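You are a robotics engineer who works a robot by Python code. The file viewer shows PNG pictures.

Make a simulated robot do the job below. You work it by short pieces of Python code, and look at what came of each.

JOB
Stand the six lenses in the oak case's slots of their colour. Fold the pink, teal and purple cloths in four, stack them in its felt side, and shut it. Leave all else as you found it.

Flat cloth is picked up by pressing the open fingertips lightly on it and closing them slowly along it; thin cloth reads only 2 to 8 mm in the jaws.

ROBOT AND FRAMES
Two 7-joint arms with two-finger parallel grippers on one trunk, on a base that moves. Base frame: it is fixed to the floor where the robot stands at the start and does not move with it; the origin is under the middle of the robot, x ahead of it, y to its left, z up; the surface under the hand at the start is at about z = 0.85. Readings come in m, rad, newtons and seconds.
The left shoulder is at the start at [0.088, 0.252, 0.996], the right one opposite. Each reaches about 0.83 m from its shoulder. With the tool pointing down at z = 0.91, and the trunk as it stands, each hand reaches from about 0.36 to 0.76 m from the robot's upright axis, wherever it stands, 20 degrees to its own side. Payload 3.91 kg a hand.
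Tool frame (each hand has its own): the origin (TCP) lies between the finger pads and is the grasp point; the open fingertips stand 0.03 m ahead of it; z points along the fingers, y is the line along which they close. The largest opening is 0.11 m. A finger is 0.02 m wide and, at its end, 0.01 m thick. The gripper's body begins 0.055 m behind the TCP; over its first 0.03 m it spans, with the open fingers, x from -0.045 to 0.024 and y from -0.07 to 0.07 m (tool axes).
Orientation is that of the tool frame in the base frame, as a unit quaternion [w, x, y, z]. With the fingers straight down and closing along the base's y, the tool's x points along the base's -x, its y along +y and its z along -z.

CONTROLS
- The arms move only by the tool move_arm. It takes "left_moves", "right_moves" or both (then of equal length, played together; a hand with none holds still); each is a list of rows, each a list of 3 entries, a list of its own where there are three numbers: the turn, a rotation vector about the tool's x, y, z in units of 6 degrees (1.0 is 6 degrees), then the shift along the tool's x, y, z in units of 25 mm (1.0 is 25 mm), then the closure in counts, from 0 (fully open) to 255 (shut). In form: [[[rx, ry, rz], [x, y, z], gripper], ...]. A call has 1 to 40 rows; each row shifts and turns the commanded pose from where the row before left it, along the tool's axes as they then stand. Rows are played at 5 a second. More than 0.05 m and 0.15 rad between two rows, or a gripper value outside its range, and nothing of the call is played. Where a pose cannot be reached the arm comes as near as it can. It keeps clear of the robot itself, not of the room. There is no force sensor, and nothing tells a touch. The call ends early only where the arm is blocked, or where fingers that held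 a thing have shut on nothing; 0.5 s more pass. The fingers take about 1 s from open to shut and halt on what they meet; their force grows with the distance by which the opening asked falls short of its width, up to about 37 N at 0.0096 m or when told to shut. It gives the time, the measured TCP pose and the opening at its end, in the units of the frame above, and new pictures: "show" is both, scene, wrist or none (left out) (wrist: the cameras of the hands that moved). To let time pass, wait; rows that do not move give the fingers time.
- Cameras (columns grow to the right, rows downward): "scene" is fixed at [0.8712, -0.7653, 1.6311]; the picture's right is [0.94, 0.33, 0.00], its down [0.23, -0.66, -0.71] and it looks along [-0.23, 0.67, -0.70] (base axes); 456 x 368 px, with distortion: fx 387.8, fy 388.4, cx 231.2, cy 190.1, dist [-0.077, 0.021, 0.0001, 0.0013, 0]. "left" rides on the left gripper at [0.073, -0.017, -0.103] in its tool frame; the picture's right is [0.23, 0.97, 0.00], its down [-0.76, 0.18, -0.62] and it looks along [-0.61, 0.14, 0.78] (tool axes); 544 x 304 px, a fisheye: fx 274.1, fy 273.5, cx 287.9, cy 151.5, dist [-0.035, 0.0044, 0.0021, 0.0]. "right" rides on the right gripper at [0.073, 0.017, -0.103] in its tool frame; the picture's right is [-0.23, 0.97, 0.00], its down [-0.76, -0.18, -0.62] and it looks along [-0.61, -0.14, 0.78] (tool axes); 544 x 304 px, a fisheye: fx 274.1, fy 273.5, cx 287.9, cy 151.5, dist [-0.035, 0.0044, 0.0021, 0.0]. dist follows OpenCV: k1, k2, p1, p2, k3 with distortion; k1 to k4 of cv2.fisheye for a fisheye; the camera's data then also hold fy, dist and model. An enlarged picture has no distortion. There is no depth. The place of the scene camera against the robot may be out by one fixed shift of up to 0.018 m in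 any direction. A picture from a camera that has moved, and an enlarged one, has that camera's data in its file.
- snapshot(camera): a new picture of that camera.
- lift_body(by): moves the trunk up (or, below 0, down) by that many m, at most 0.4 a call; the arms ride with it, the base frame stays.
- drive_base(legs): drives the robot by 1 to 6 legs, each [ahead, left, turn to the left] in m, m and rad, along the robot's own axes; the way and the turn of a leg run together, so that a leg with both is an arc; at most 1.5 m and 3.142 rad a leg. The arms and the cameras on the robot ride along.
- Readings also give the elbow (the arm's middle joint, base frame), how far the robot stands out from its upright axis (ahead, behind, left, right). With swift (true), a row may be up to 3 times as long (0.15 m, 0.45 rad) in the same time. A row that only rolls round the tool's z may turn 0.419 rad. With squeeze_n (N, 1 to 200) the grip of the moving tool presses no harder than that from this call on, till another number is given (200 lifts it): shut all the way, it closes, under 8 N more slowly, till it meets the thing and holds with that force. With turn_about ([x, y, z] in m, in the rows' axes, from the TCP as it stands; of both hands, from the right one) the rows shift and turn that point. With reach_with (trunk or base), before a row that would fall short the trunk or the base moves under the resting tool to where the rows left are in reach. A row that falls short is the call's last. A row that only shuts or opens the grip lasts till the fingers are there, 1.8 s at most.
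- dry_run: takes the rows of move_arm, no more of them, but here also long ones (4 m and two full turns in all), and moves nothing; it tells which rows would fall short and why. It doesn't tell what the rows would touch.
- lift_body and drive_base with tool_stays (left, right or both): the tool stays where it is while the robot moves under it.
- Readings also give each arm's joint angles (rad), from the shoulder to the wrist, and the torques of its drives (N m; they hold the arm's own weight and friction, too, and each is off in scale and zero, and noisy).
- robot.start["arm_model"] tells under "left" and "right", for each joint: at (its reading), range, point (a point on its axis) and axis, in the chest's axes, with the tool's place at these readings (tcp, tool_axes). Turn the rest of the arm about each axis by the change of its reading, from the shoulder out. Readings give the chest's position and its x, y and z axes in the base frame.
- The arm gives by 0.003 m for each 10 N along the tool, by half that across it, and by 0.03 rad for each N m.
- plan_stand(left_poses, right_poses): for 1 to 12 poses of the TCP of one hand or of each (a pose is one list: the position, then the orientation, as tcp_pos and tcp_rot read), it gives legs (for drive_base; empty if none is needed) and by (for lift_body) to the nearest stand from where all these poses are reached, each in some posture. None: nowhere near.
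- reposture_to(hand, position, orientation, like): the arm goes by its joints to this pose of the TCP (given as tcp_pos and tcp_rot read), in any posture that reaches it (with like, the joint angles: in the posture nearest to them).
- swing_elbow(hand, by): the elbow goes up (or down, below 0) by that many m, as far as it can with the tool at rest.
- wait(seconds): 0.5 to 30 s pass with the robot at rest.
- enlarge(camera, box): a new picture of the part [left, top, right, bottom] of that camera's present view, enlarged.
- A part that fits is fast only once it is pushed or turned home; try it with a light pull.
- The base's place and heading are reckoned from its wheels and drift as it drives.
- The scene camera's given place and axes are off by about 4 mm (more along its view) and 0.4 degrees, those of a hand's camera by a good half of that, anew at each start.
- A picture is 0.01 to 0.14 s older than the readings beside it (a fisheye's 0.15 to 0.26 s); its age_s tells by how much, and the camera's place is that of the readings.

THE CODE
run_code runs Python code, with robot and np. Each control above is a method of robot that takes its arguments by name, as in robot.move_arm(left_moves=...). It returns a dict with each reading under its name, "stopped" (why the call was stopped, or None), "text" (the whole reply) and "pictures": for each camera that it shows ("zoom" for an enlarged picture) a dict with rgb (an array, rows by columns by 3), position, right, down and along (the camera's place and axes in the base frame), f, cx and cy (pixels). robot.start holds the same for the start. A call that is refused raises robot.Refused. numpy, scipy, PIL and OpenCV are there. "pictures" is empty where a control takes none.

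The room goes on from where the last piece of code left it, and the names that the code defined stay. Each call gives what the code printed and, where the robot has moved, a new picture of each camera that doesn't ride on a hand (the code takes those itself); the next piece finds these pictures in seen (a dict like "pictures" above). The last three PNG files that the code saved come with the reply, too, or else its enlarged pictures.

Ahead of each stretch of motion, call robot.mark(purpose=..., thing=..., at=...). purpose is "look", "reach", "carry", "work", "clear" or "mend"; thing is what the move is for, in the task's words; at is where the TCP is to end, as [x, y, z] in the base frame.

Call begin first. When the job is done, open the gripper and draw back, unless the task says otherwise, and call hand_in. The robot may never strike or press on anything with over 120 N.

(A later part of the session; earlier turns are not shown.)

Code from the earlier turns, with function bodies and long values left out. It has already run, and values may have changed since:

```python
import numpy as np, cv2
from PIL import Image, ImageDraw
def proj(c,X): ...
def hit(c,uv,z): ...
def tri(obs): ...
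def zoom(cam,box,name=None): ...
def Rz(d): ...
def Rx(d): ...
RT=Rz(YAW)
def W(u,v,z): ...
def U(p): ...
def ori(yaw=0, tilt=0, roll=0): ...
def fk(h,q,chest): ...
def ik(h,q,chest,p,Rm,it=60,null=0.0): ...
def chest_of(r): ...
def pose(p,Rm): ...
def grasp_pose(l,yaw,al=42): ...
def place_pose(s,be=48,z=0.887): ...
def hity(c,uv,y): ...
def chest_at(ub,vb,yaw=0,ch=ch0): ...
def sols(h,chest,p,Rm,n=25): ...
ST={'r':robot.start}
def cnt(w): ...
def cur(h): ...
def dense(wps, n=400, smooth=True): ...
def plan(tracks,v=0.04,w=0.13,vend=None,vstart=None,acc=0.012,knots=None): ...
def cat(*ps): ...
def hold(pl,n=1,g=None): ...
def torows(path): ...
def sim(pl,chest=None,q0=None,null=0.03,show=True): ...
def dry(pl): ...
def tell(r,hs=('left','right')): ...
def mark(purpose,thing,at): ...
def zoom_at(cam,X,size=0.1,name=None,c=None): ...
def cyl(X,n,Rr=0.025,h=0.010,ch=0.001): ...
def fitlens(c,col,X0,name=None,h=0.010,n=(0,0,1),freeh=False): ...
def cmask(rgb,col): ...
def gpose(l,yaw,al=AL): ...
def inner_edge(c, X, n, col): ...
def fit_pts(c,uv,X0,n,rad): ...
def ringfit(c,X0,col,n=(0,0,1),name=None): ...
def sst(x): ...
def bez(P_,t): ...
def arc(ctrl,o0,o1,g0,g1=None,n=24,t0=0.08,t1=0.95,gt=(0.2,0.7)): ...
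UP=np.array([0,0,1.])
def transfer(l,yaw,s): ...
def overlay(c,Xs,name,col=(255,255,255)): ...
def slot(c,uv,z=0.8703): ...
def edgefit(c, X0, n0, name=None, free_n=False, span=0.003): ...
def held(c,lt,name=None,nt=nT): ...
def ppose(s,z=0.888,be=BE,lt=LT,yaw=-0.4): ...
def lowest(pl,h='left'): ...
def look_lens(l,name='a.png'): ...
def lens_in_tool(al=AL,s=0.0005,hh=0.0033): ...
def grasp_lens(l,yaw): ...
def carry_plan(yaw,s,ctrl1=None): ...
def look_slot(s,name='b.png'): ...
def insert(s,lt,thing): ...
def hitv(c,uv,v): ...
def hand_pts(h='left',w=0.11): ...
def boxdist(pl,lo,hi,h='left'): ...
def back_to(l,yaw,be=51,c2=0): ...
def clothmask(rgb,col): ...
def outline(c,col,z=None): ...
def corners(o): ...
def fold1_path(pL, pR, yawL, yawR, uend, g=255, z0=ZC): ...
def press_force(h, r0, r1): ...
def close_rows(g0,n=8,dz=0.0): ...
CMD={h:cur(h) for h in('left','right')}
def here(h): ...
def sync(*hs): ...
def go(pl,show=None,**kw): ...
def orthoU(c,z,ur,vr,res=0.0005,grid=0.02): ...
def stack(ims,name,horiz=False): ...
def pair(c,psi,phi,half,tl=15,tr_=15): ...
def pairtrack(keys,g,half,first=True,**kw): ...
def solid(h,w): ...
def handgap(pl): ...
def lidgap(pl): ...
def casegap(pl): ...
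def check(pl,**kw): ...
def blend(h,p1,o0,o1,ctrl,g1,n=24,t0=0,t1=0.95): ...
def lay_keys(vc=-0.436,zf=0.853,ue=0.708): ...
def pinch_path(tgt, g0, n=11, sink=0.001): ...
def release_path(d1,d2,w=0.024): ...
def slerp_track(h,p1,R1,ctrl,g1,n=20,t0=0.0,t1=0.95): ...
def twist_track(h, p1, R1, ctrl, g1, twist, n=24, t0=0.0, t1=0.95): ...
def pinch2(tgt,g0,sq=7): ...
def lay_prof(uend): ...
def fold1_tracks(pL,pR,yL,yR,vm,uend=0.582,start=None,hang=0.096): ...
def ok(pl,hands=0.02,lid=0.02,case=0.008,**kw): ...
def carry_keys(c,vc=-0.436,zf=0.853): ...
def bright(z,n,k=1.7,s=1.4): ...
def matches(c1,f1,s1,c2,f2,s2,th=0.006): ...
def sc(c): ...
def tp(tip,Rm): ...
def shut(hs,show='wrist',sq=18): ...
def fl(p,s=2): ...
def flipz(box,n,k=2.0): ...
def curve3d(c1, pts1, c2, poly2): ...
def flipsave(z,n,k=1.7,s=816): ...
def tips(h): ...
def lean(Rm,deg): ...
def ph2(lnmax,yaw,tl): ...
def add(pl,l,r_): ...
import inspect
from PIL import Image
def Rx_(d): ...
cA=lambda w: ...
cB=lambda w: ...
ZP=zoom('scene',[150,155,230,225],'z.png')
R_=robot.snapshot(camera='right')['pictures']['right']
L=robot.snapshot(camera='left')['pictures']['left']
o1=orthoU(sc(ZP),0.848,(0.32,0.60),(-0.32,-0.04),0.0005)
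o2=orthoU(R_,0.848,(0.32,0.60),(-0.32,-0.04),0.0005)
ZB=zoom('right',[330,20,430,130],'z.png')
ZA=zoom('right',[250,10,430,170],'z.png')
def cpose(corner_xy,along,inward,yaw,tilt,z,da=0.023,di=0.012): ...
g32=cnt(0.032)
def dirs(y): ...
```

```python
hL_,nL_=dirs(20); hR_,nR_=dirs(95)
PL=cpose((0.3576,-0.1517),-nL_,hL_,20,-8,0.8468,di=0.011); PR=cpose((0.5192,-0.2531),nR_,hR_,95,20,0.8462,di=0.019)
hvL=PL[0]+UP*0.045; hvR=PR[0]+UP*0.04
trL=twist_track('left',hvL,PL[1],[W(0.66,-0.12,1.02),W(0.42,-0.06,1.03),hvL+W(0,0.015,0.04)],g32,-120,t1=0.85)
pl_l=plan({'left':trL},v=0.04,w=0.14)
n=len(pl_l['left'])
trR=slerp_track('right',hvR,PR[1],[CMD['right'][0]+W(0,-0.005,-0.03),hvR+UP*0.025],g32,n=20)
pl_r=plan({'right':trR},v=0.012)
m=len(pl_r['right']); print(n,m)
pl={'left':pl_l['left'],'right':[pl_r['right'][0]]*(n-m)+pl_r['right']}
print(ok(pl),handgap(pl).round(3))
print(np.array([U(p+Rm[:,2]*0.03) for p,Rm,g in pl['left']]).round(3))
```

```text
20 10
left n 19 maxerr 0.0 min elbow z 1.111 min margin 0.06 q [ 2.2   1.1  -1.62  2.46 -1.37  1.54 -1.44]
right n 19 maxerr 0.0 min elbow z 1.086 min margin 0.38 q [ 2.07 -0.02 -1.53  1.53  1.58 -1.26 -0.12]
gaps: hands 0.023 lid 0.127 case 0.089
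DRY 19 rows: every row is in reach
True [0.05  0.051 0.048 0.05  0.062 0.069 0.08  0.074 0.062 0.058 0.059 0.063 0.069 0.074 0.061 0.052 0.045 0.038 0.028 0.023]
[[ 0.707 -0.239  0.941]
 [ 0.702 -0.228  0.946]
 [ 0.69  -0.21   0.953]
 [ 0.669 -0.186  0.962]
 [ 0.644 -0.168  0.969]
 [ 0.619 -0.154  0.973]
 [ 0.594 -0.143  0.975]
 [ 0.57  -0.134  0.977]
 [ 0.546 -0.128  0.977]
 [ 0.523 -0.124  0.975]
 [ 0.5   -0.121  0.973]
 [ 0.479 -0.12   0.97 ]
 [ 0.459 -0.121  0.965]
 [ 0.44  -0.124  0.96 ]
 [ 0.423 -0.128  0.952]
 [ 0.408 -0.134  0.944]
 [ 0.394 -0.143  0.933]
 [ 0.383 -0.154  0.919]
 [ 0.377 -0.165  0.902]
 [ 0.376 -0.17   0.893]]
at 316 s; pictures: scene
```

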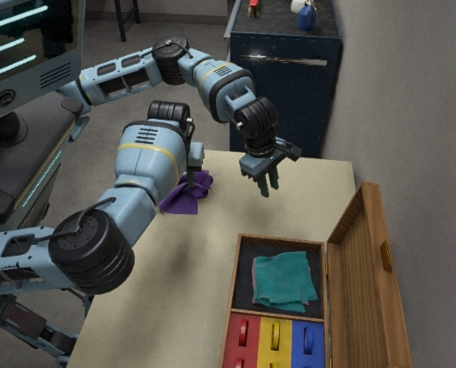

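```python
dn={'left':[pl['left'][-1],(PL[0],PL[1],g32)],'right':[pl['right'][-1],(PR[0],PR[1],g32)]}
full=cat(pl,plan(dn,v=0.02))
if ok(full,hands=0.018):
    mark('reach','purple cloth',PL[0])
    r=go(pl)
    if not r['stopped']:
        L=robot.snapshot(camera='left')['pictures']['left']; R_=robot.snapshot(camera='right')['pictures']['right']
        stack([Image.fromarray(L['rgb']).resize((1088,608),Image.LANCZOS),Image.fromarray(R_['rgb']).resize((1088,608),Image.LANCZOS)],'c.png')
        def draw_pads(im,h,P_,w,ur,vr,res):
            dr=ImageDraw.Draw(im)
            for sg in(1,-1):
                q=U(np.array([P_[0]+P_[1]@np.array([x,sg*(w/2+y),0.03]) for x,y in((0.01,0),(0.01,0.01),(-0.01,0.01),(-0.01,0),(0.01,0))]))
                dr.line([((vr[1]-a[1])/res,(ur[1]-a[0])/res) for a in q],fill=(0,255,0))
            return im
        ur,vr=(0.33,0.45),(-0.24,-0.12); o1=draw_pads(orthoU(L,0.848,ur,vr,0.00025),'left',PL,0.032,ur,vr,0.00025)
        ur,vr=(0.43,0.55),(-0.30,-0.18); o2=draw_pads(orthoU(R_,0.848,ur,vr,0.00025),'right',PR,0.032,ur,vr,0.00025)
        stack([o1,o2],'b.png',horiz=True)
```

```text
left n 23 maxerr 0.0 min elbow z 1.087 min margin 0.06 q [ 2.07  1.1  -1.66  2.45 -1.53  1.49 -1.44]
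right n 23 maxerr 0.0 min elbow z 1.061 min margin 0.38 q [ 1.99 -0.02 -1.57  1.52  1.51 -1.22 -0.13]
gaps: hands 0.023 lid 0.127 case 0.089
DRY 23 rows: every row is in reach
left uvz [ 0.379  -0.1687  0.9233] w 0.0329 elbow [0.31 0.13 1.13] q [ 2.31  1.1  -1.74  2.46 -1.35  1.49 -1.45]
right uvz [ 0.4953 -0.2465  0.9183] w 0.0299 elbow [ 0.46 -0.62  1.11] q [ 2.13 -0.02 -1.6   1.53  1.65 -1.19 -0.12]
t 320.7 stopped None
 err left [-0.0007 -0.0006  0.0004] [0.07 0.12 0.11]
 err right [-0.0002 -0.0001  0.0005] [-0.04  0.2  -0.17]
Traceback (most recent call last):
  File "code136", line 17, in <module>
    stack([o1,o2],'b.png',horiz=True)
    ~~~~~^^^^^^^^^^^^^^^^^^^^^^^^^^^^
  File "code57", line 15, in stack
    a=np.concatenate([np.array(i) for i in ims],1 if horiz else 0); Image.fromarray(a).save(name)
ValueError: all the input array dimensions except for the concatenation axis must match exactly, but along dimension 0, the array at index 0 has size 480 and the array at index 1 has size 481
at 321 s; pictures: scene, c.png
```

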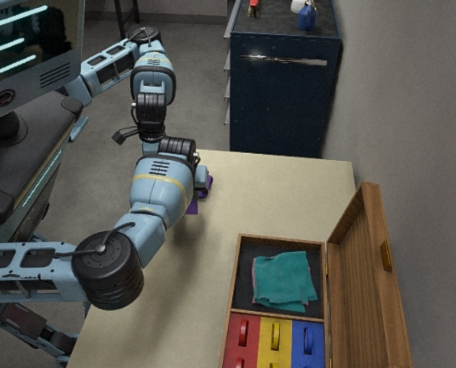

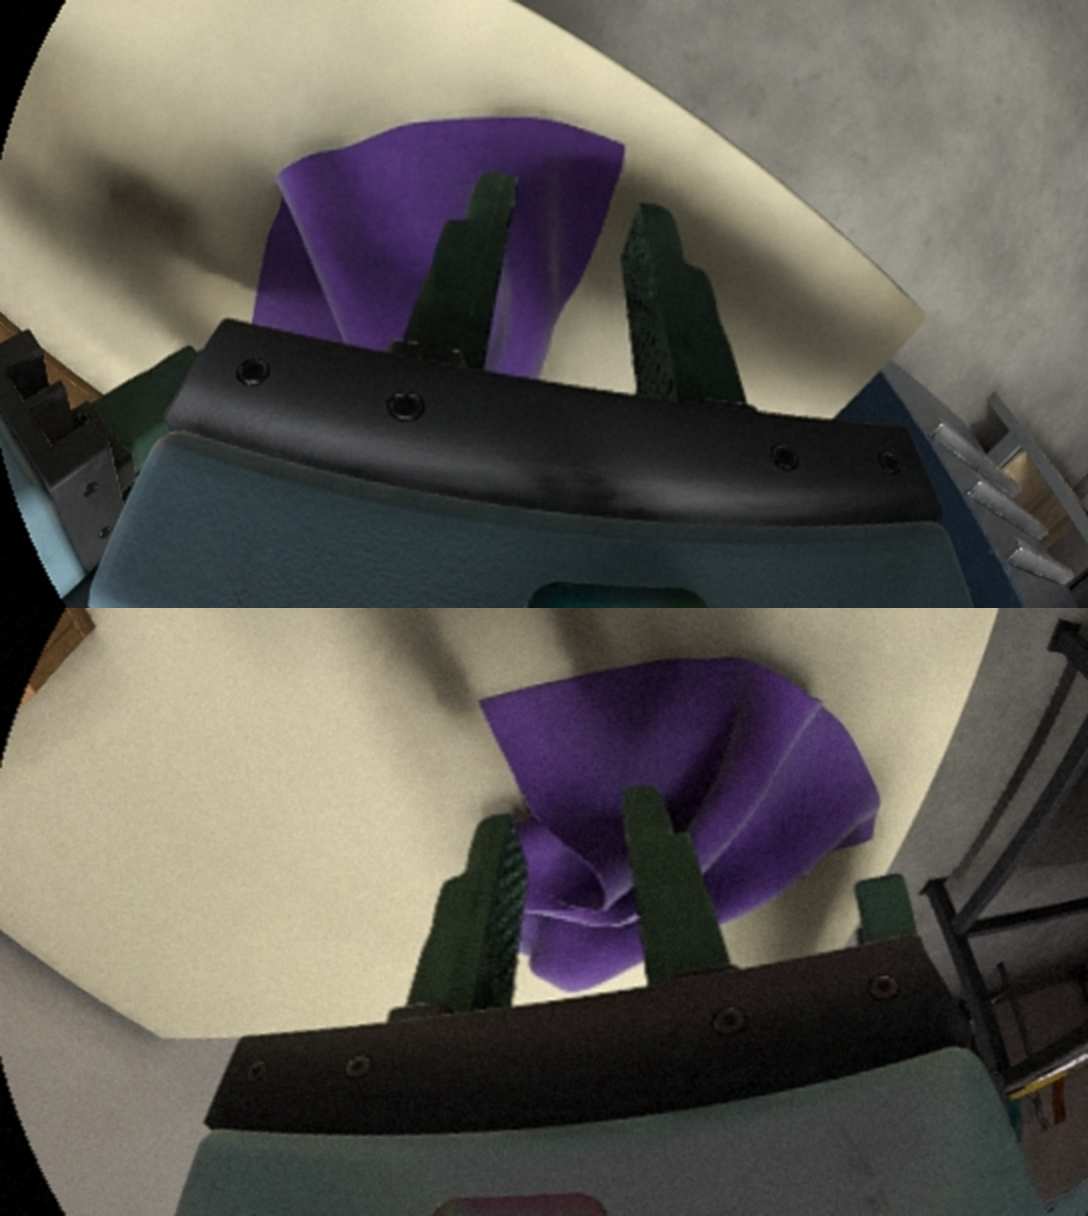

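```python
def side(ims,name):
    H=max(i.height for i in ims); o=Image.new('RGB',(sum(i.width for i in ims),H)); x=0
    for i in ims: o.paste(i,(x,0)); x+=i.width
    o.save(name)
side([o1,o2],'b.png')
print('B',U(hit(L,(625/2,146/2),0.8475)).round(4),'A',U(hit(R_,(480/2,(701-608)/2),0.8475)).round(4))
X,e=tri([(L,(625/2,146/2)),(R_,(873/2,(838-608)/2))]); print(U(X),e)
```

```text
B [[ 0.3576 -0.1589  0.8475]] A [[ 0.5185 -0.2539  0.8475]]
[ 0.3581 -0.1588  0.8514] [0.0015, 0.0015]
at 321 s; pictures: b.png
```

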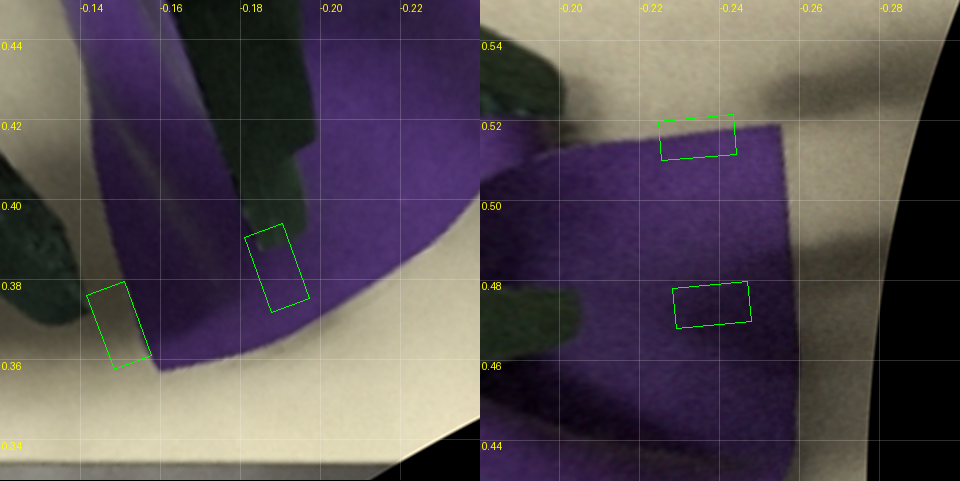

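```python
PL=cpose((0.3580,-0.1588),-nL_,hL_,20,-8,0.8466,di=0.012); PR=cpose((0.5187,-0.2538),nR_,hR_,95,21,0.8458,di=0.018)
tr={'left':[here('left'),(PL[0]+UP*0.02,PL[1],g32),(PL[0]+UP*0.008,PL[1],g32),(PL[0],PL[1],g32)],'right':[here('right'),(PR[0]+UP*0.02,PR[1],g32),(PR[0]+UP*0.008,PR[1],g32),(PR[0],PR[1],g32)]}
pl=plan(tr,v=[0.014,0.012,0.006],vend=0.003)
if ok(pl,hands=0.014):
    r0=ST['r']; r=go(pl)
    fL,fR=press_force('left',r0,r),press_force('right',r0,r); print(fL,fR)
    L=robot.snapshot(camera='left')['pictures']['left']; R_=robot.snapshot(camera='right')['pictures']['right']
    stack([Image.fromarray(L['rgb']).resize((1088,608),Image.LANCZOS),Image.fromarray(R_['rgb']).resize((1088,608),Image.LANCZOS)],'c.png')
```

```text
left n 5 maxerr 0.0 min elbow z 1.101 min margin 0.06 q [ 2.16  1.07 -1.76  2.45 -1.52  1.44 -1.43]
right n 5 maxerr 0.0 min elbow z 1.075 min margin 0.39 q [ 2.04 -0.01 -1.63  1.54  1.56 -1.15 -0.12]
gaps: hands 0.019 lid 0.287 case 0.098
DRY 5 rows: every row is in reach
left uvz [ 0.3807 -0.1752  0.8806] w 0.032 elbow [0.32 0.13 1.11] q [ 2.2   1.06 -1.8   2.45 -1.51  1.43 -1.42]
right uvz [ 0.4949 -0.2491  0.8789] w 0.0299 elbow [ 0.46 -0.62  1.08] q [ 2.06 -0.01 -1.64  1.54  1.58 -1.13 -0.12]
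t 322.4 stopped None
 err left [-0.0004 -0.0003  0.0029] [ 0.42 -0.26  0.07]
 err right [-0.0003 -0.0005  0.0015] [-0.21  0.2  -0.13]
[ 1.7 -1.8  3.9] [-0.3 -0.1  2.5]
at 322 s; pictures: scene, c.png
```

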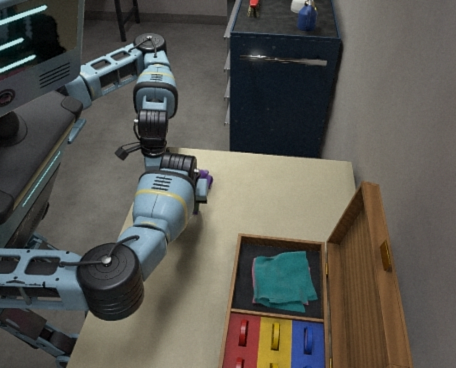

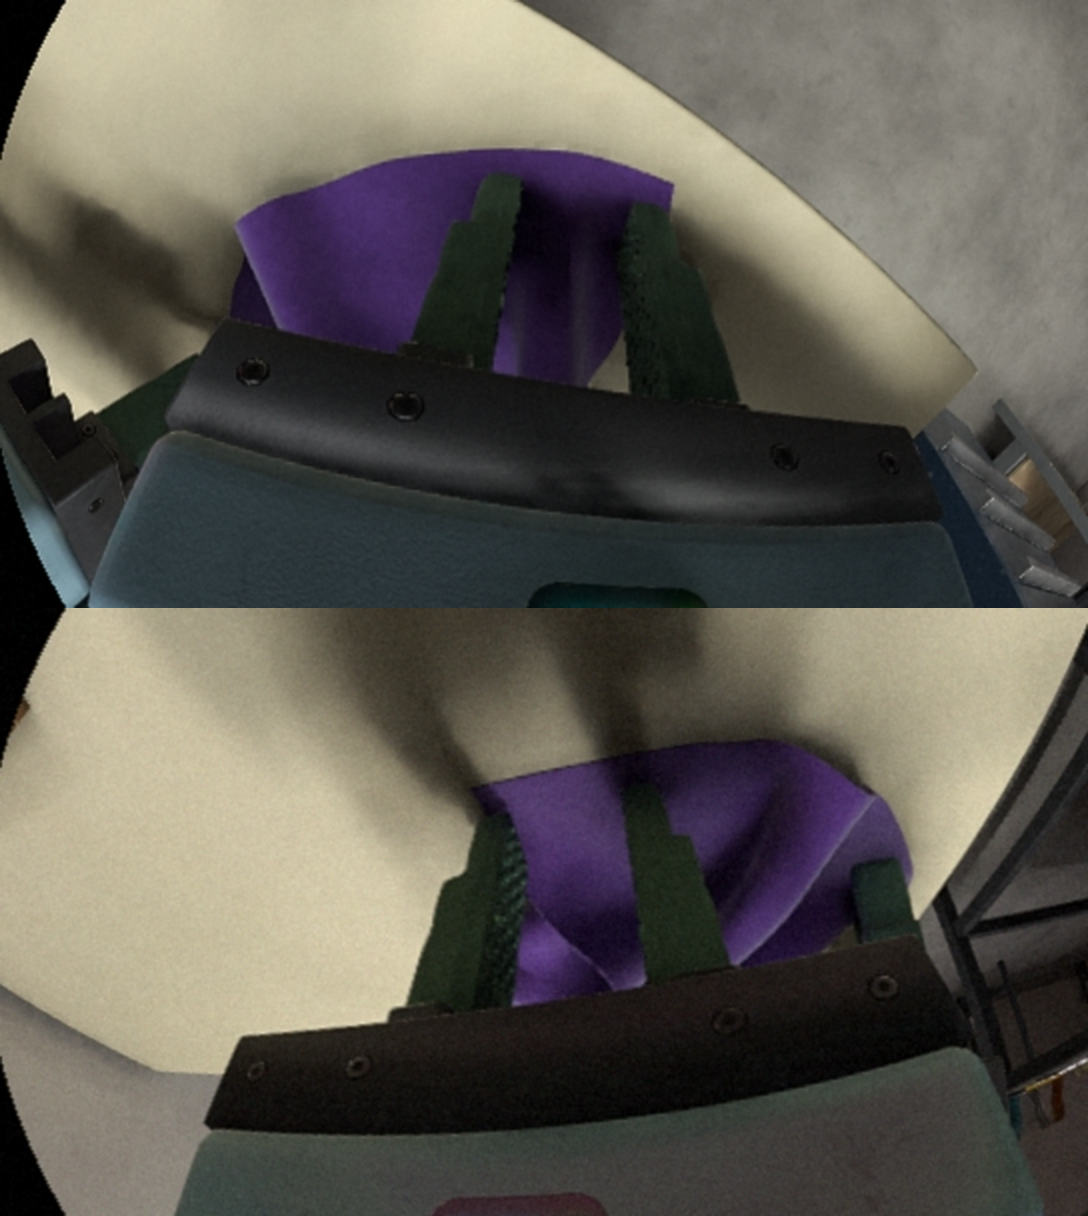

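```python
mark('work','purple cloth',PL[0])
r=shut(('left','right'),show=None)
def both_(name='c.png'):
    global L,R_
    L=robot.snapshot(camera='left')['pictures']['left']; R_=robot.snapshot(camera='right')['pictures']['right']
    stack([Image.fromarray(L['rgb']).resize((1088,608),Image.LANCZOS),Image.fromarray(R_['rgb']).resize((1088,608),Image.LANCZOS)],name)
both_()
```

```text
left uvz [ 0.3807 -0.1755  0.8806] w 0.0021 elbow [0.32 0.13 1.11] q [ 2.2   1.06 -1.79  2.45 -1.51  1.43 -1.42]
right uvz [ 0.4946 -0.2491  0.879 ] w 0.0021 elbow [ 0.46 -0.62  1.08] q [ 2.06 -0.   -1.64  1.54  1.58 -1.13 -0.12]
t 324.6 stopped None
 err left [-0.0004 -0.0006  0.0029] [ 0.41 -0.27 -0.04]
 err right [-0.0006 -0.0006  0.0016] [ 0.   -0.12 -0.04]
left uvz [ 0.3808 -0.1752  0.8806] w 0.0021 elbow [0.32 0.13 1.11] q [ 2.2   1.07 -1.79  2.45 -1.51  1.43 -1.43]
right uvz [ 0.4947 -0.2494  0.879 ] w 0.0018 elbow [ 0.46 -0.62  1.08] q [ 2.06 -0.   -1.64  1.54  1.57 -1.13 -0.12]
t 325.3 stopped None
 err left [-0.0002 -0.0003  0.0029] [ 0.04 -0.25 -0.13]
 err right [-0.0004 -0.0008  0.0016] [ 0.11 -0.2   0.04]
at 325 s; pictures: scene, c.png
```

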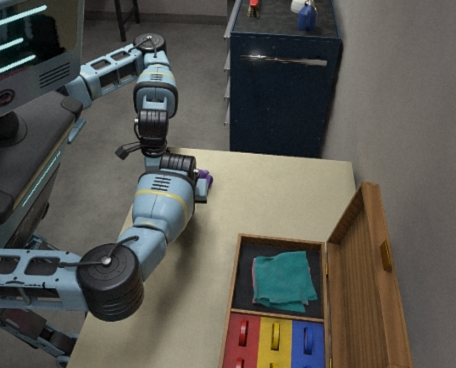

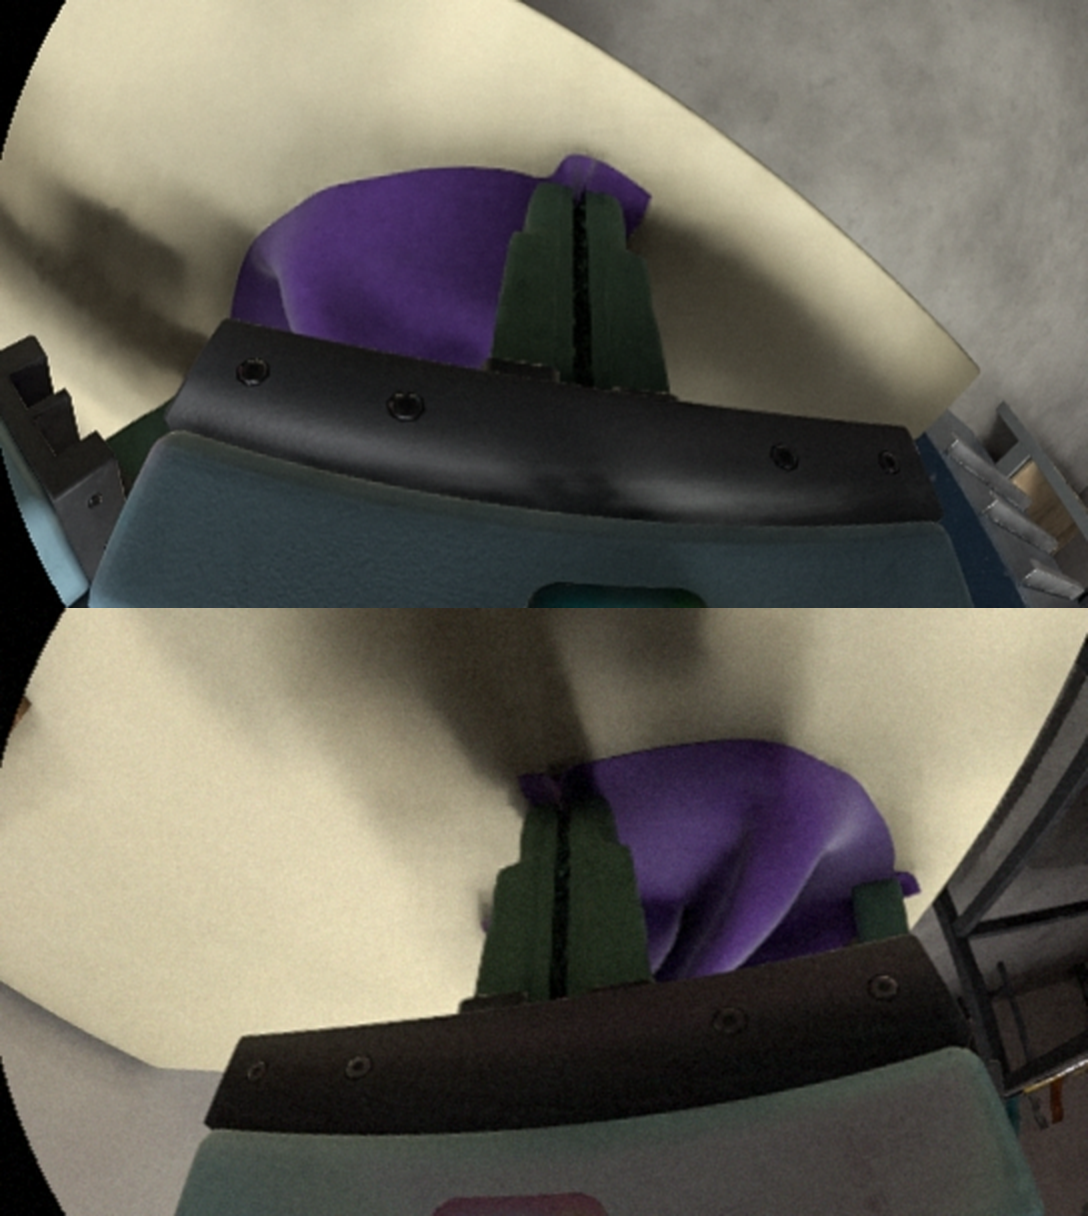

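```python
def rollv(Rm,deg,psi=0):
    Rp=RT@Rz(psi); return Rp@Rx_(deg)@Rp.T@Rm
tL0,tR0=tips('left'),tips('right'); c0=(tL0+tR0)/2; d0=tL0-tR0; s0=np.linalg.norm(d0[:2]); psi0=np.degrees(np.arctan2(d0[1],d0[0]))-90
print(c0,s0,psi0)
cE=np.array([0.474,-0.40,1.112]); SE=0.163
tr={'left':[],'right':[]}
for t in np.linspace(0,1,31):
    c_=bez([c0,c0+[0.005,-0.005,0.13],cE+[0,0.10,0.0],cE],t)
    a=sst(np.clip((t-0.02)/0.5,0,1)); b=sst(np.clip((t-0.08)/0.85,0,1))
    psi=psi0*(1-b); s_=s0+(SE-s0)*sst(np.clip(t/0.35,0,1))
    for h,sg,y0,t0_,tz in(('left',1,20,-8,tL0[2]),('right',-1,95,21,tR0[2])):
        e=Rz(psi)@np.array([0,1,0]); tip=c_+sg*s_/2*e; tip[2]+=(tz-c0[2])*(1-a)
        Rm=rollv(ori(psi+(y0-psi0)*(1-a),t0_+(10-t0_)*(b if h=='left' else a)),-sg*8*sst(np.clip(t/0.3,0,1)),psi)
        tr[h].append((tp(tip,Rm),Rm,255))
print(np.linalg.norm(tr['left'][0][0]-CMD['left'][0]),np.linalg.norm(tr['right'][0][0]-CMD['right'][0]))
pl=plan(tr,v=0.026,w=0.11)
print(ok(pl,hands=0.014),handgap(pl).round(3))
print(U(pl['left'][-1][0]),U(pl['right'][-1][0]))
```

```text
[ 0.4357 -0.2071  0.8487] 0.13227603944508634 62.26236058334595
2.2887833992611187e-16 2.237726045655905e-16
left n 20 maxerr 0.0054 min elbow z 1.112 min margin 0.0 q [ 2.53  0.56 -1.31  1.96 -1.2   1.7  -1.63]
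right n 20 maxerr 0.0 min elbow z 1.085 min margin 0.34 q [ 2.56  0.55 -1.35  1.96  1.96 -1.67  1.5 ]
gaps: hands 0.019 lid 0.285 case 0.098
DRY 20 rows: left hand would fall short: row 4 (row 4: joint 4 at its end (1 is at the shoulder); short by 0.008 m and 0.035 rad; another posture of the arm reaches the last pose; with reach_with the robot looks for a place from which the rows are in reach)
False [0.019 0.02  0.026 0.034 0.041 0.046 0.049 0.05  0.049 0.048 0.047 0.046 0.046 0.046 0.045 0.045 0.044 0.044 0.044 0.044 0.044]
[ 0.4688 -0.3144  1.1413] [ 0.4688 -0.4856  1.1413]
at 325 s; pictures: scene
```

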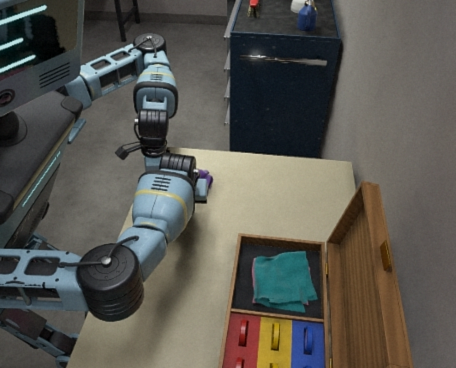

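```python
tr={'left':[],'right':[]}
for t in np.linspace(0,1,31):
    c_=bez([c0,c0+[0.065,-0.005,0.12],cE+[0.01,0.10,0.0],cE],t)
    a=sst(np.clip((t-0.02)/0.5,0,1)); b=sst(np.clip((t-0.08)/0.85,0,1))
    psi=psi0*(1-b); s_=s0+(SE-s0)*sst(np.clip(t/0.4,0,1))
    for h,sg,y0,t0_,tz in(('left',1,20,-8,tL0[2]),('right',-1,95,21,tR0[2])):
        e=Rz(psi)@np.array([0,1,0]); tip=c_+sg*s_/2*e; tip[2]+=(tz-c0[2])*(1-a)
        Rm=rollv(ori(psi+(y0-psi0)*(1-a),t0_+(10-t0_)*(b if h=='left' else a)),-sg*6*sst(np.clip(t/0.5,0,1)),psi)
        tr[h].append((tp(tip,Rm),Rm,255))
pl=plan(tr,v=0.026,w=0.11)
good=ok(pl,hands=0.014); print(good,handgap(pl).round(3))
if good:
    mark('work','purple cloth',pl['left'][-1][0])
    r=go(pl)
    both_()
    z1=zoom('scene',[100,90,260,290],'a.png')
```

```text
left n 20 maxerr 0.0 min elbow z 1.112 min margin 0.08 q [ 2.55  0.54 -1.34  1.95 -1.19  1.72 -1.63]
right n 20 maxerr 0.0 min elbow z 1.084 min margin 0.32 q [ 2.57  0.53 -1.37  1.94  1.96 -1.69  1.5 ]
gaps: hands 0.019 lid 0.268 case 0.098
DRY 20 rows: every row is in reach
True [0.019 0.02  0.021 0.024 0.027 0.029 0.032 0.034 0.036 0.038 0.038 0.038 0.039 0.039 0.038 0.038 0.037 0.037 0.037 0.037 0.037]
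left uvz [ 0.4677 -0.3161  1.1417] w 0.0021 elbow [ 0.39 -0.    1.25] q [ 2.63  0.55 -1.43  1.95 -1.14  1.65 -1.66]
right uvz [ 0.4679 -0.4847  1.1415] w 0.0018 elbow [ 0.38 -0.8   1.26] q [ 2.68  0.55 -1.48  1.95  2.02 -1.61  1.46]
t 329.7 stopped None
 err left [-0.0011 -0.0007  0.0003] [-0.08  0.08 -0.07]
 err right [-0.0009 -0.0001  0.0001] [-0.04 -0.07 -0.05]
at 332 s; pictures: scene, c.png, a.png
```

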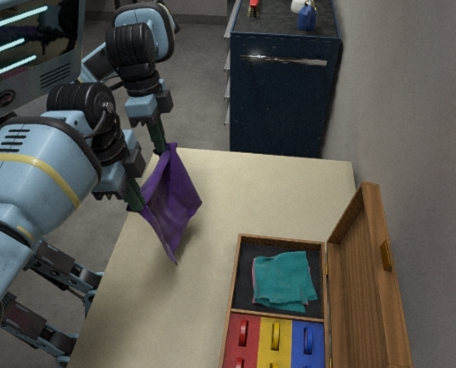

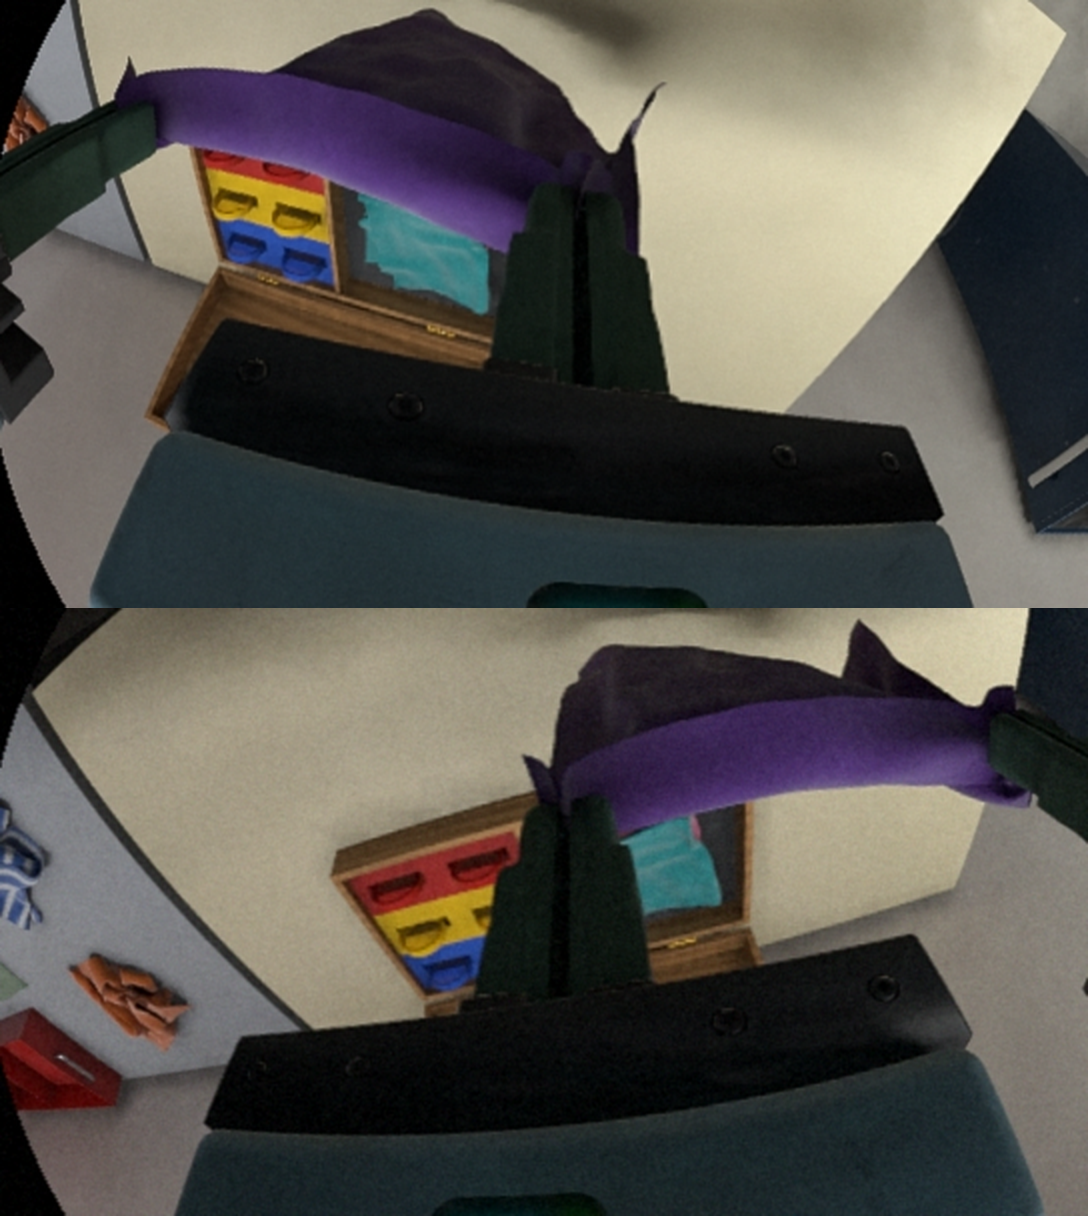

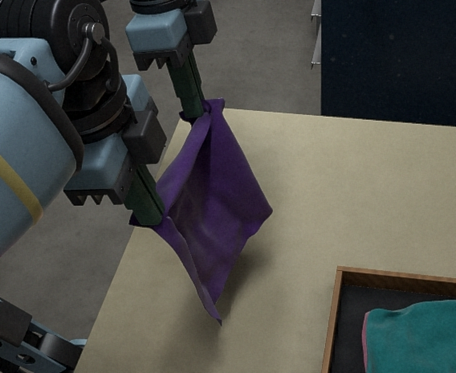

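```python
zs=zoom('scene',[120,130,220,275],'z.png'); bright(zs,'a.png',1.6,2)
X,e=tri([(L,(665/2,83/2)),(R_,(858/2,12/2))]); print('LL',U(X),e,proj(sc(zs),X[None])*2)
top=curve3d(L,[(x/2,y/2) for x,y in [(160,69),(230,69),(300,76),(400,100),(480,130),(550,165)]],R_,[(x/2,(y-608)/2) for x,y in [(565,770),(620,735),(700,710),(780,698),(860,694),(930,698),(985,708)]])
print(top.round(3))
zl=zoom('left',[40,0,360,140],'z.png'); zr=zoom('right',[240,0,540,130],'z2.png')
bright(zl,'b.png',1.8,2); bright(zr,'c.png',1.8,2)
```

```text
LL [ 0.4931 -0.2883  0.9531] [0.0014, 0.0014] [[514.1523 327.9908]]
[[ 0.452 -0.466  1.109  0.   ]
 [ 0.454 -0.44   1.1    0.   ]
 [ 0.472 -0.432  1.068  0.   ]
 [ 0.478 -0.391  1.063  0.   ]
 [ 0.477 -0.357  1.074  0.   ]
 [ 0.477 -0.331  1.084  0.   ]]
at 332 s; pictures: z2.png, b.png, c.png
```

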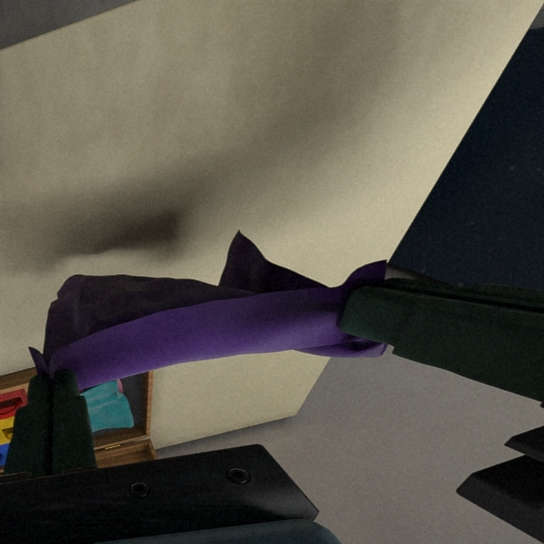

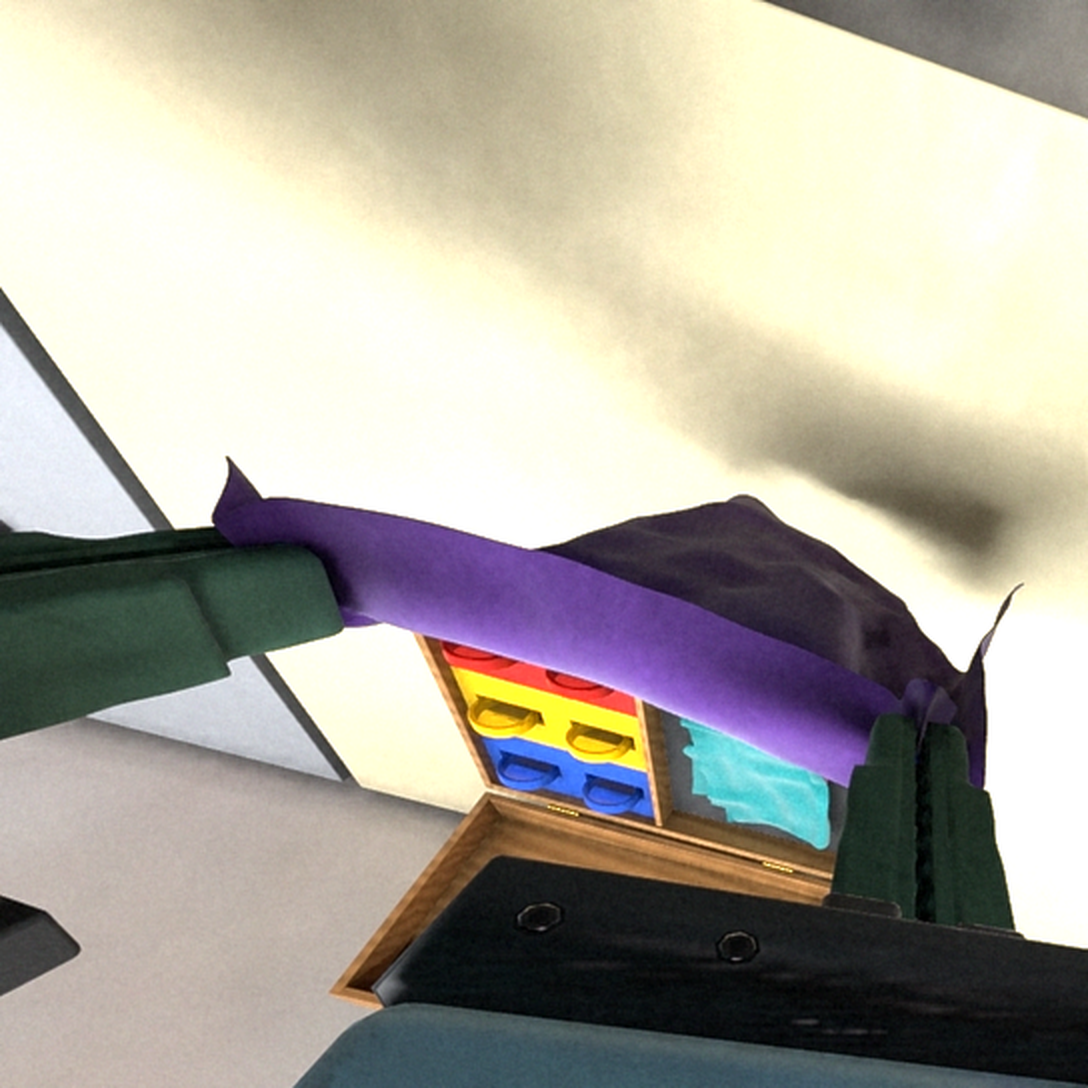

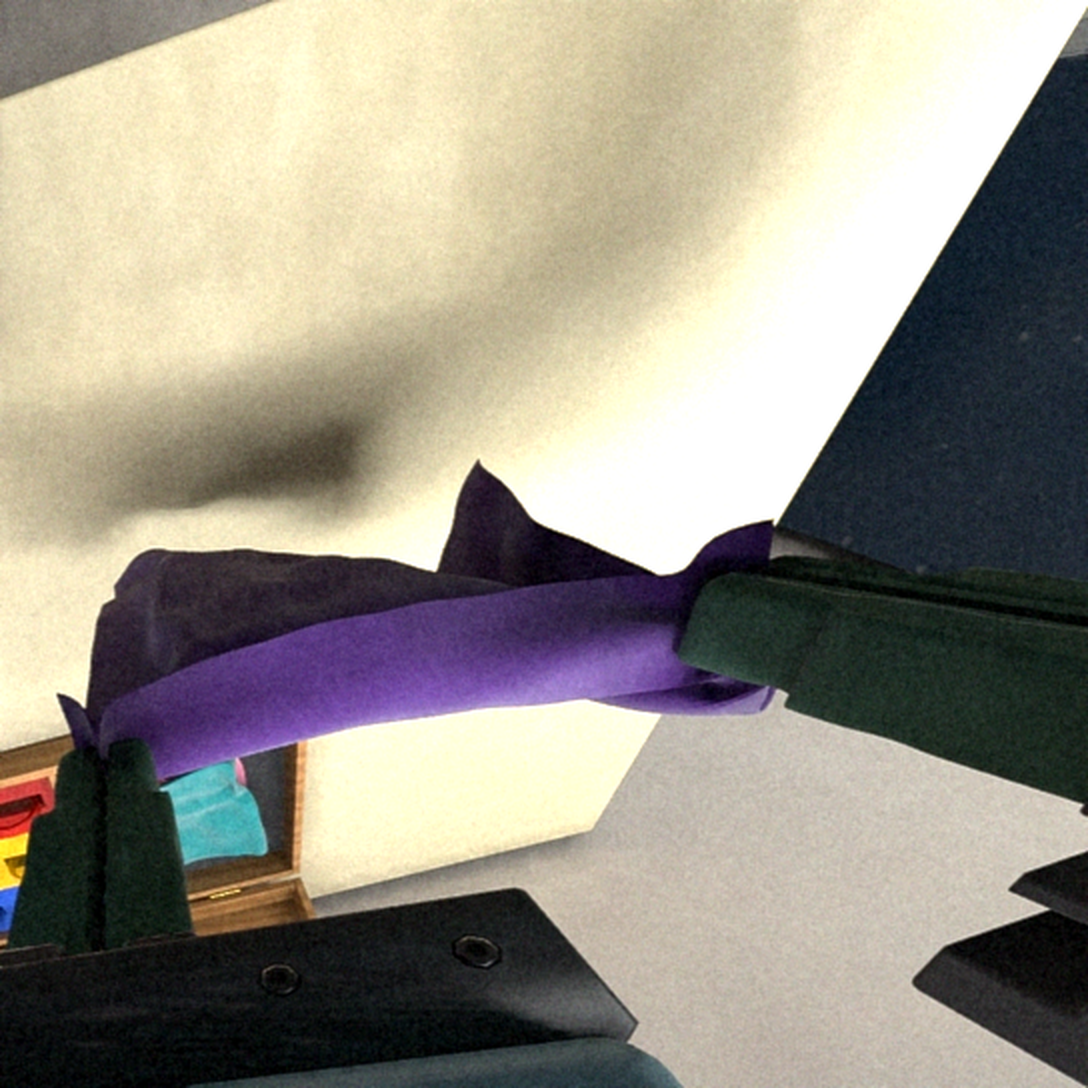

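```python
zs=zoom('scene',[120,135,220,272],'z.png'); bright(zs,'a.png',1.7,2.5)
print(zs['rgb'].shape)
```

```text
(373, 456, 3)
at 332 s; pictures: z.png, a.png
```

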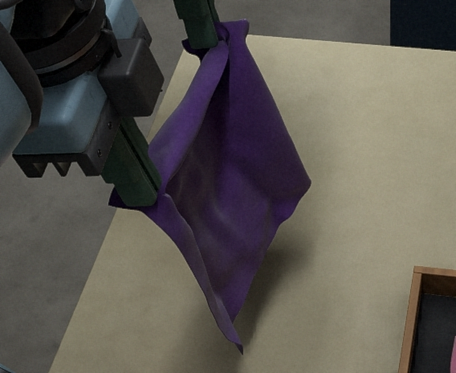

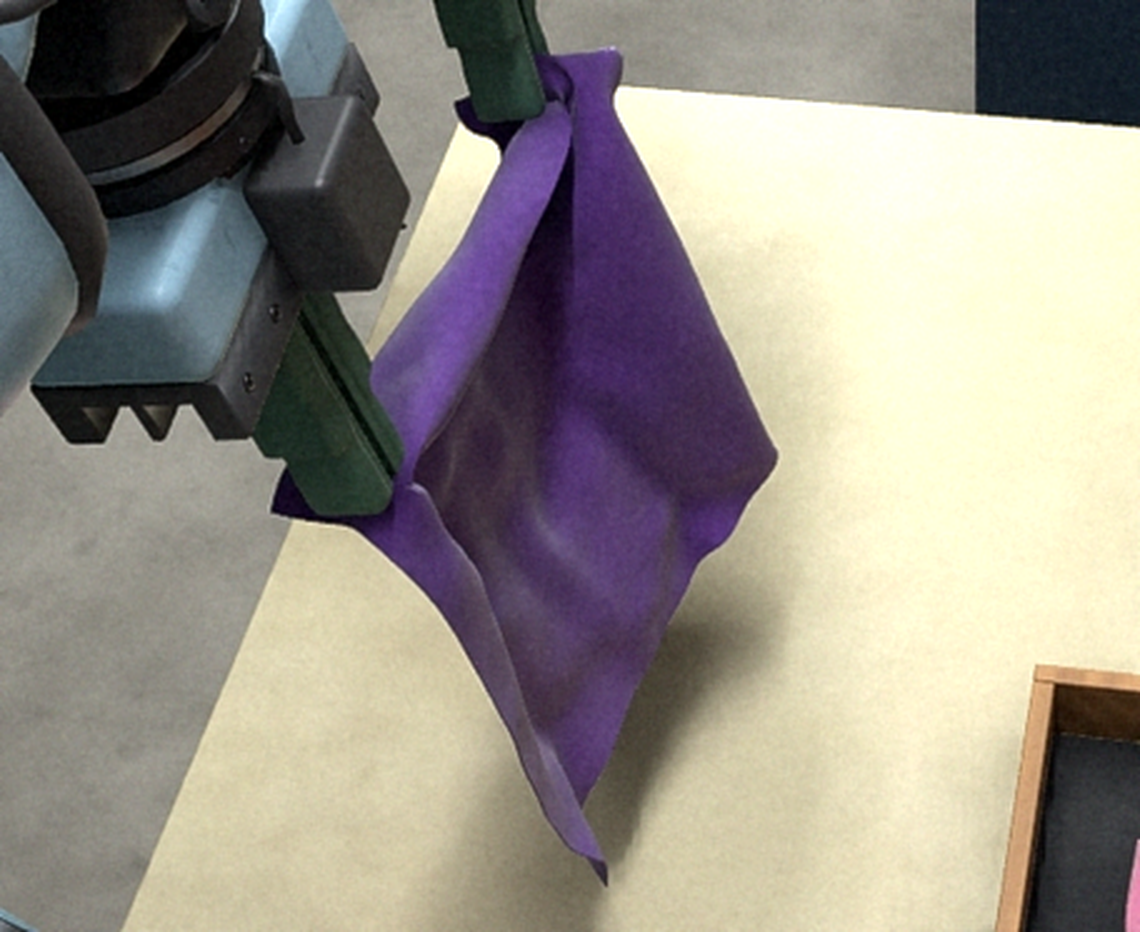

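```python
SS=sc(zs); k_=2.5
def T2_(c1,p1,c2,p2,nm):
    X,e=tri([(c1,p1),(c2,p2)]); print(nm,U(X).round(3),e); return X
X=T2_(SS,(775/k_,455/k_),zl,(965/2,672/2),'ridge bottom?')
X=T2_(SS,(613/k_,48/k_),zr,(772/2,705/2),'top bunch')
X=T2_(SS,(273/k_,512/k_),zl,(228/2,457/2),'A'); X=T2_(zr,(58/2,694/2),zl,(228/2,457/2),'A')
X=T2_(SS,(455/k_,102/k_),zr,(773/2,521/2),'B')
X=T2_(zl,(740/2,496/2),zr,(150/2,550/2),'low bulge')
for nm,px in [('LRc',(607,885)),('ridge',(775,455)),('e1',(720,545)),('e2',(660,640)),('e3',(585,800))]:
    for z in (0.87,0.89,0.91,0.93,0.95):
        X=hit(SS,(px[0]/k_,px[1]/k_),z); print(nm,U(X).round(3),(proj(zl,X)*2).round(0),(proj(zr,X)*2).round(0))
```

```text
ridge bottom? [ 0.542 -0.3    0.944] [0.0011, 0.0011]
top bunch [ 0.503 -0.306  1.124] [0.0005, 0.0005]
A [ 0.451 -0.489  1.104] [0.0009, 0.0009]
A [ 0.451 -0.49   1.104] [0.0008, 0.0008]
B [ 0.456 -0.324  1.112] [0.0004, 0.0004]
low bulge [ 0.496 -0.439  0.917] [0.0005, 0.0005]
LRc [[ 0.506 -0.438  0.87 ]] [[771. 490.]] [[140. 539.]]
LRc [[ 0.511 -0.451  0.89 ]] [[737. 503.]] [[126. 567.]]
LRc [[ 0.517 -0.464  0.91 ]] [[701. 518.]] [[111. 597.]]
LRc [[ 0.522 -0.477  0.93 ]] [[662. 533.]] [[ 95. 628.]]
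LRc [[ 0.527 -0.49   0.95 ]] [[620. 550.]] [[ 78. 662.]]
ridge [[ 0.524 -0.231  0.87 ]] [[1084.  615.]] [[484. 468.]]
ridge [[ 0.529 -0.25   0.89 ]] [[1054.  628.]] [[470. 496.]]
ridge [[ 0.534 -0.269  0.91 ]] [[1023.  642.]] [[454. 526.]]
ridge [[ 0.538 -0.287  0.93 ]] [[989. 657.]] [[438. 558.]]
ridge [[ 0.543 -0.306  0.95 ]] [[952. 673.]] [[420. 591.]]
e1 [[ 0.512 -0.281  0.87 ]] [[1017.  575.]] [[403. 471.]]
e1 [[ 0.517 -0.298  0.89 ]] [[986. 589.]] [[388. 500.]]
e1 [[ 0.523 -0.316  0.91 ]] [[953. 603.]] [[373. 530.]]
e1 [[ 0.528 -0.333  0.93 ]] [[918. 618.]] [[356. 562.]]
e1 [[ 0.533 -0.35   0.95 ]] [[879. 635.]] [[338. 596.]]
e2 [[ 0.5  -0.33  0.87]] [[947. 532.]] [[321. 472.]]
e2 [[ 0.505 -0.346  0.89 ]] [[914. 545.]] [[306. 502.]]
e2 [[ 0.511 -0.362  0.91 ]] [[880. 560.]] [[290. 532.]]
e2 [[ 0.516 -0.378  0.93 ]] [[842. 575.]] [[273. 565.]]
e2 [[ 0.522 -0.394  0.95 ]] [[802. 592.]] [[255. 600.]]
e3 [[ 0.49  -0.404  0.87 ]] [[828. 476.]] [[192. 492.]]
e3 [[ 0.496 -0.418  0.89 ]] [[794. 490.]] [[177. 521.]]
e3 [[ 0.501 -0.432  0.91 ]] [[757. 505.]] [[161. 553.]]
e3 [[ 0.507 -0.446  0.93 ]] [[717. 521.]] [[144. 585.]]
e3 [[ 0.513 -0.46   0.95 ]] [[675. 538.]] [[127. 620.]]
at 332 s; pictures: none, as the robot has not moved
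```

```python
def hp(tip,yaw,tilt,roll): 
    Rm=rollv(ori(yaw,tilt),roll); return (tp(tip,Rm),Rm,255)
tr={'left':[here('left'),hp((0.470,-0.317,1.048),-25,0,-8)],'right':[here('right'),hp((0.478,-0.481,1.080),8,4,8)]}
pl=plan(tr,v=0.014,w=0.07)
good=ok(pl,hands=0.014); print(good,handgap(pl).round(3),[j['range'] for j in robot.start['arm_model']['left']['joints']] if 'joints' in robot.start['arm_model']['left'] else '')
if good:
    r=go(pl)
    L=robot.snapshot(camera='left')['pictures']['left']; R_=robot.snapshot(camera='right')['pictures']['right']
    zs=zoom('scene',[120,145,220,282],'z.png'); zl=zoom('left',[40,0,360,140],'z.png'); zr=zoom('right',[240,0,540,130],'z.png')
    bright(zs,'a.png',1.7,2.5); bright(zl,'b.png',1.8,2); bright(zr,'c.png',1.8,2)
```

```text
left n 8 maxerr 0.0 min elbow z 1.201 min margin 0.36 q [ 2.45  0.58 -1.44  1.98 -1.15  1.61 -2.12]
right n 8 maxerr 0.0 min elbow z 1.225 min margin 0.31 q [ 2.54  0.57 -1.44  1.94  2.01 -1.61  1.3 ]
gaps: hands 0.037 lid 0.368 case 0.23
DRY 8 rows: every row is in reach
True [0.037 0.039 0.04  0.042 0.044 0.047 0.049 0.051 0.053] 
left uvz [ 0.4695 -0.3134  1.0774] w 0.0021 elbow [0.41 0.01 1.2 ] q [ 2.44  0.58 -1.42  1.98 -1.16  1.62 -2.12]
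right uvz [ 0.4749 -0.4857  1.1094] w 0.0018 elbow [ 0.39 -0.81  1.23] q [ 2.57  0.57 -1.48  1.94  2.02 -1.58  1.29]
t 334.5 stopped None
 err left [-0.0005 -0.0005 -0.0003] [ 0.24 -0.18 -0.11]
 err right [-0.001  -0.0002 -0.0002] [-0.06  0.03 -0.08]
at 335 s; pictures: scene, a.png, b.png, c.png
```

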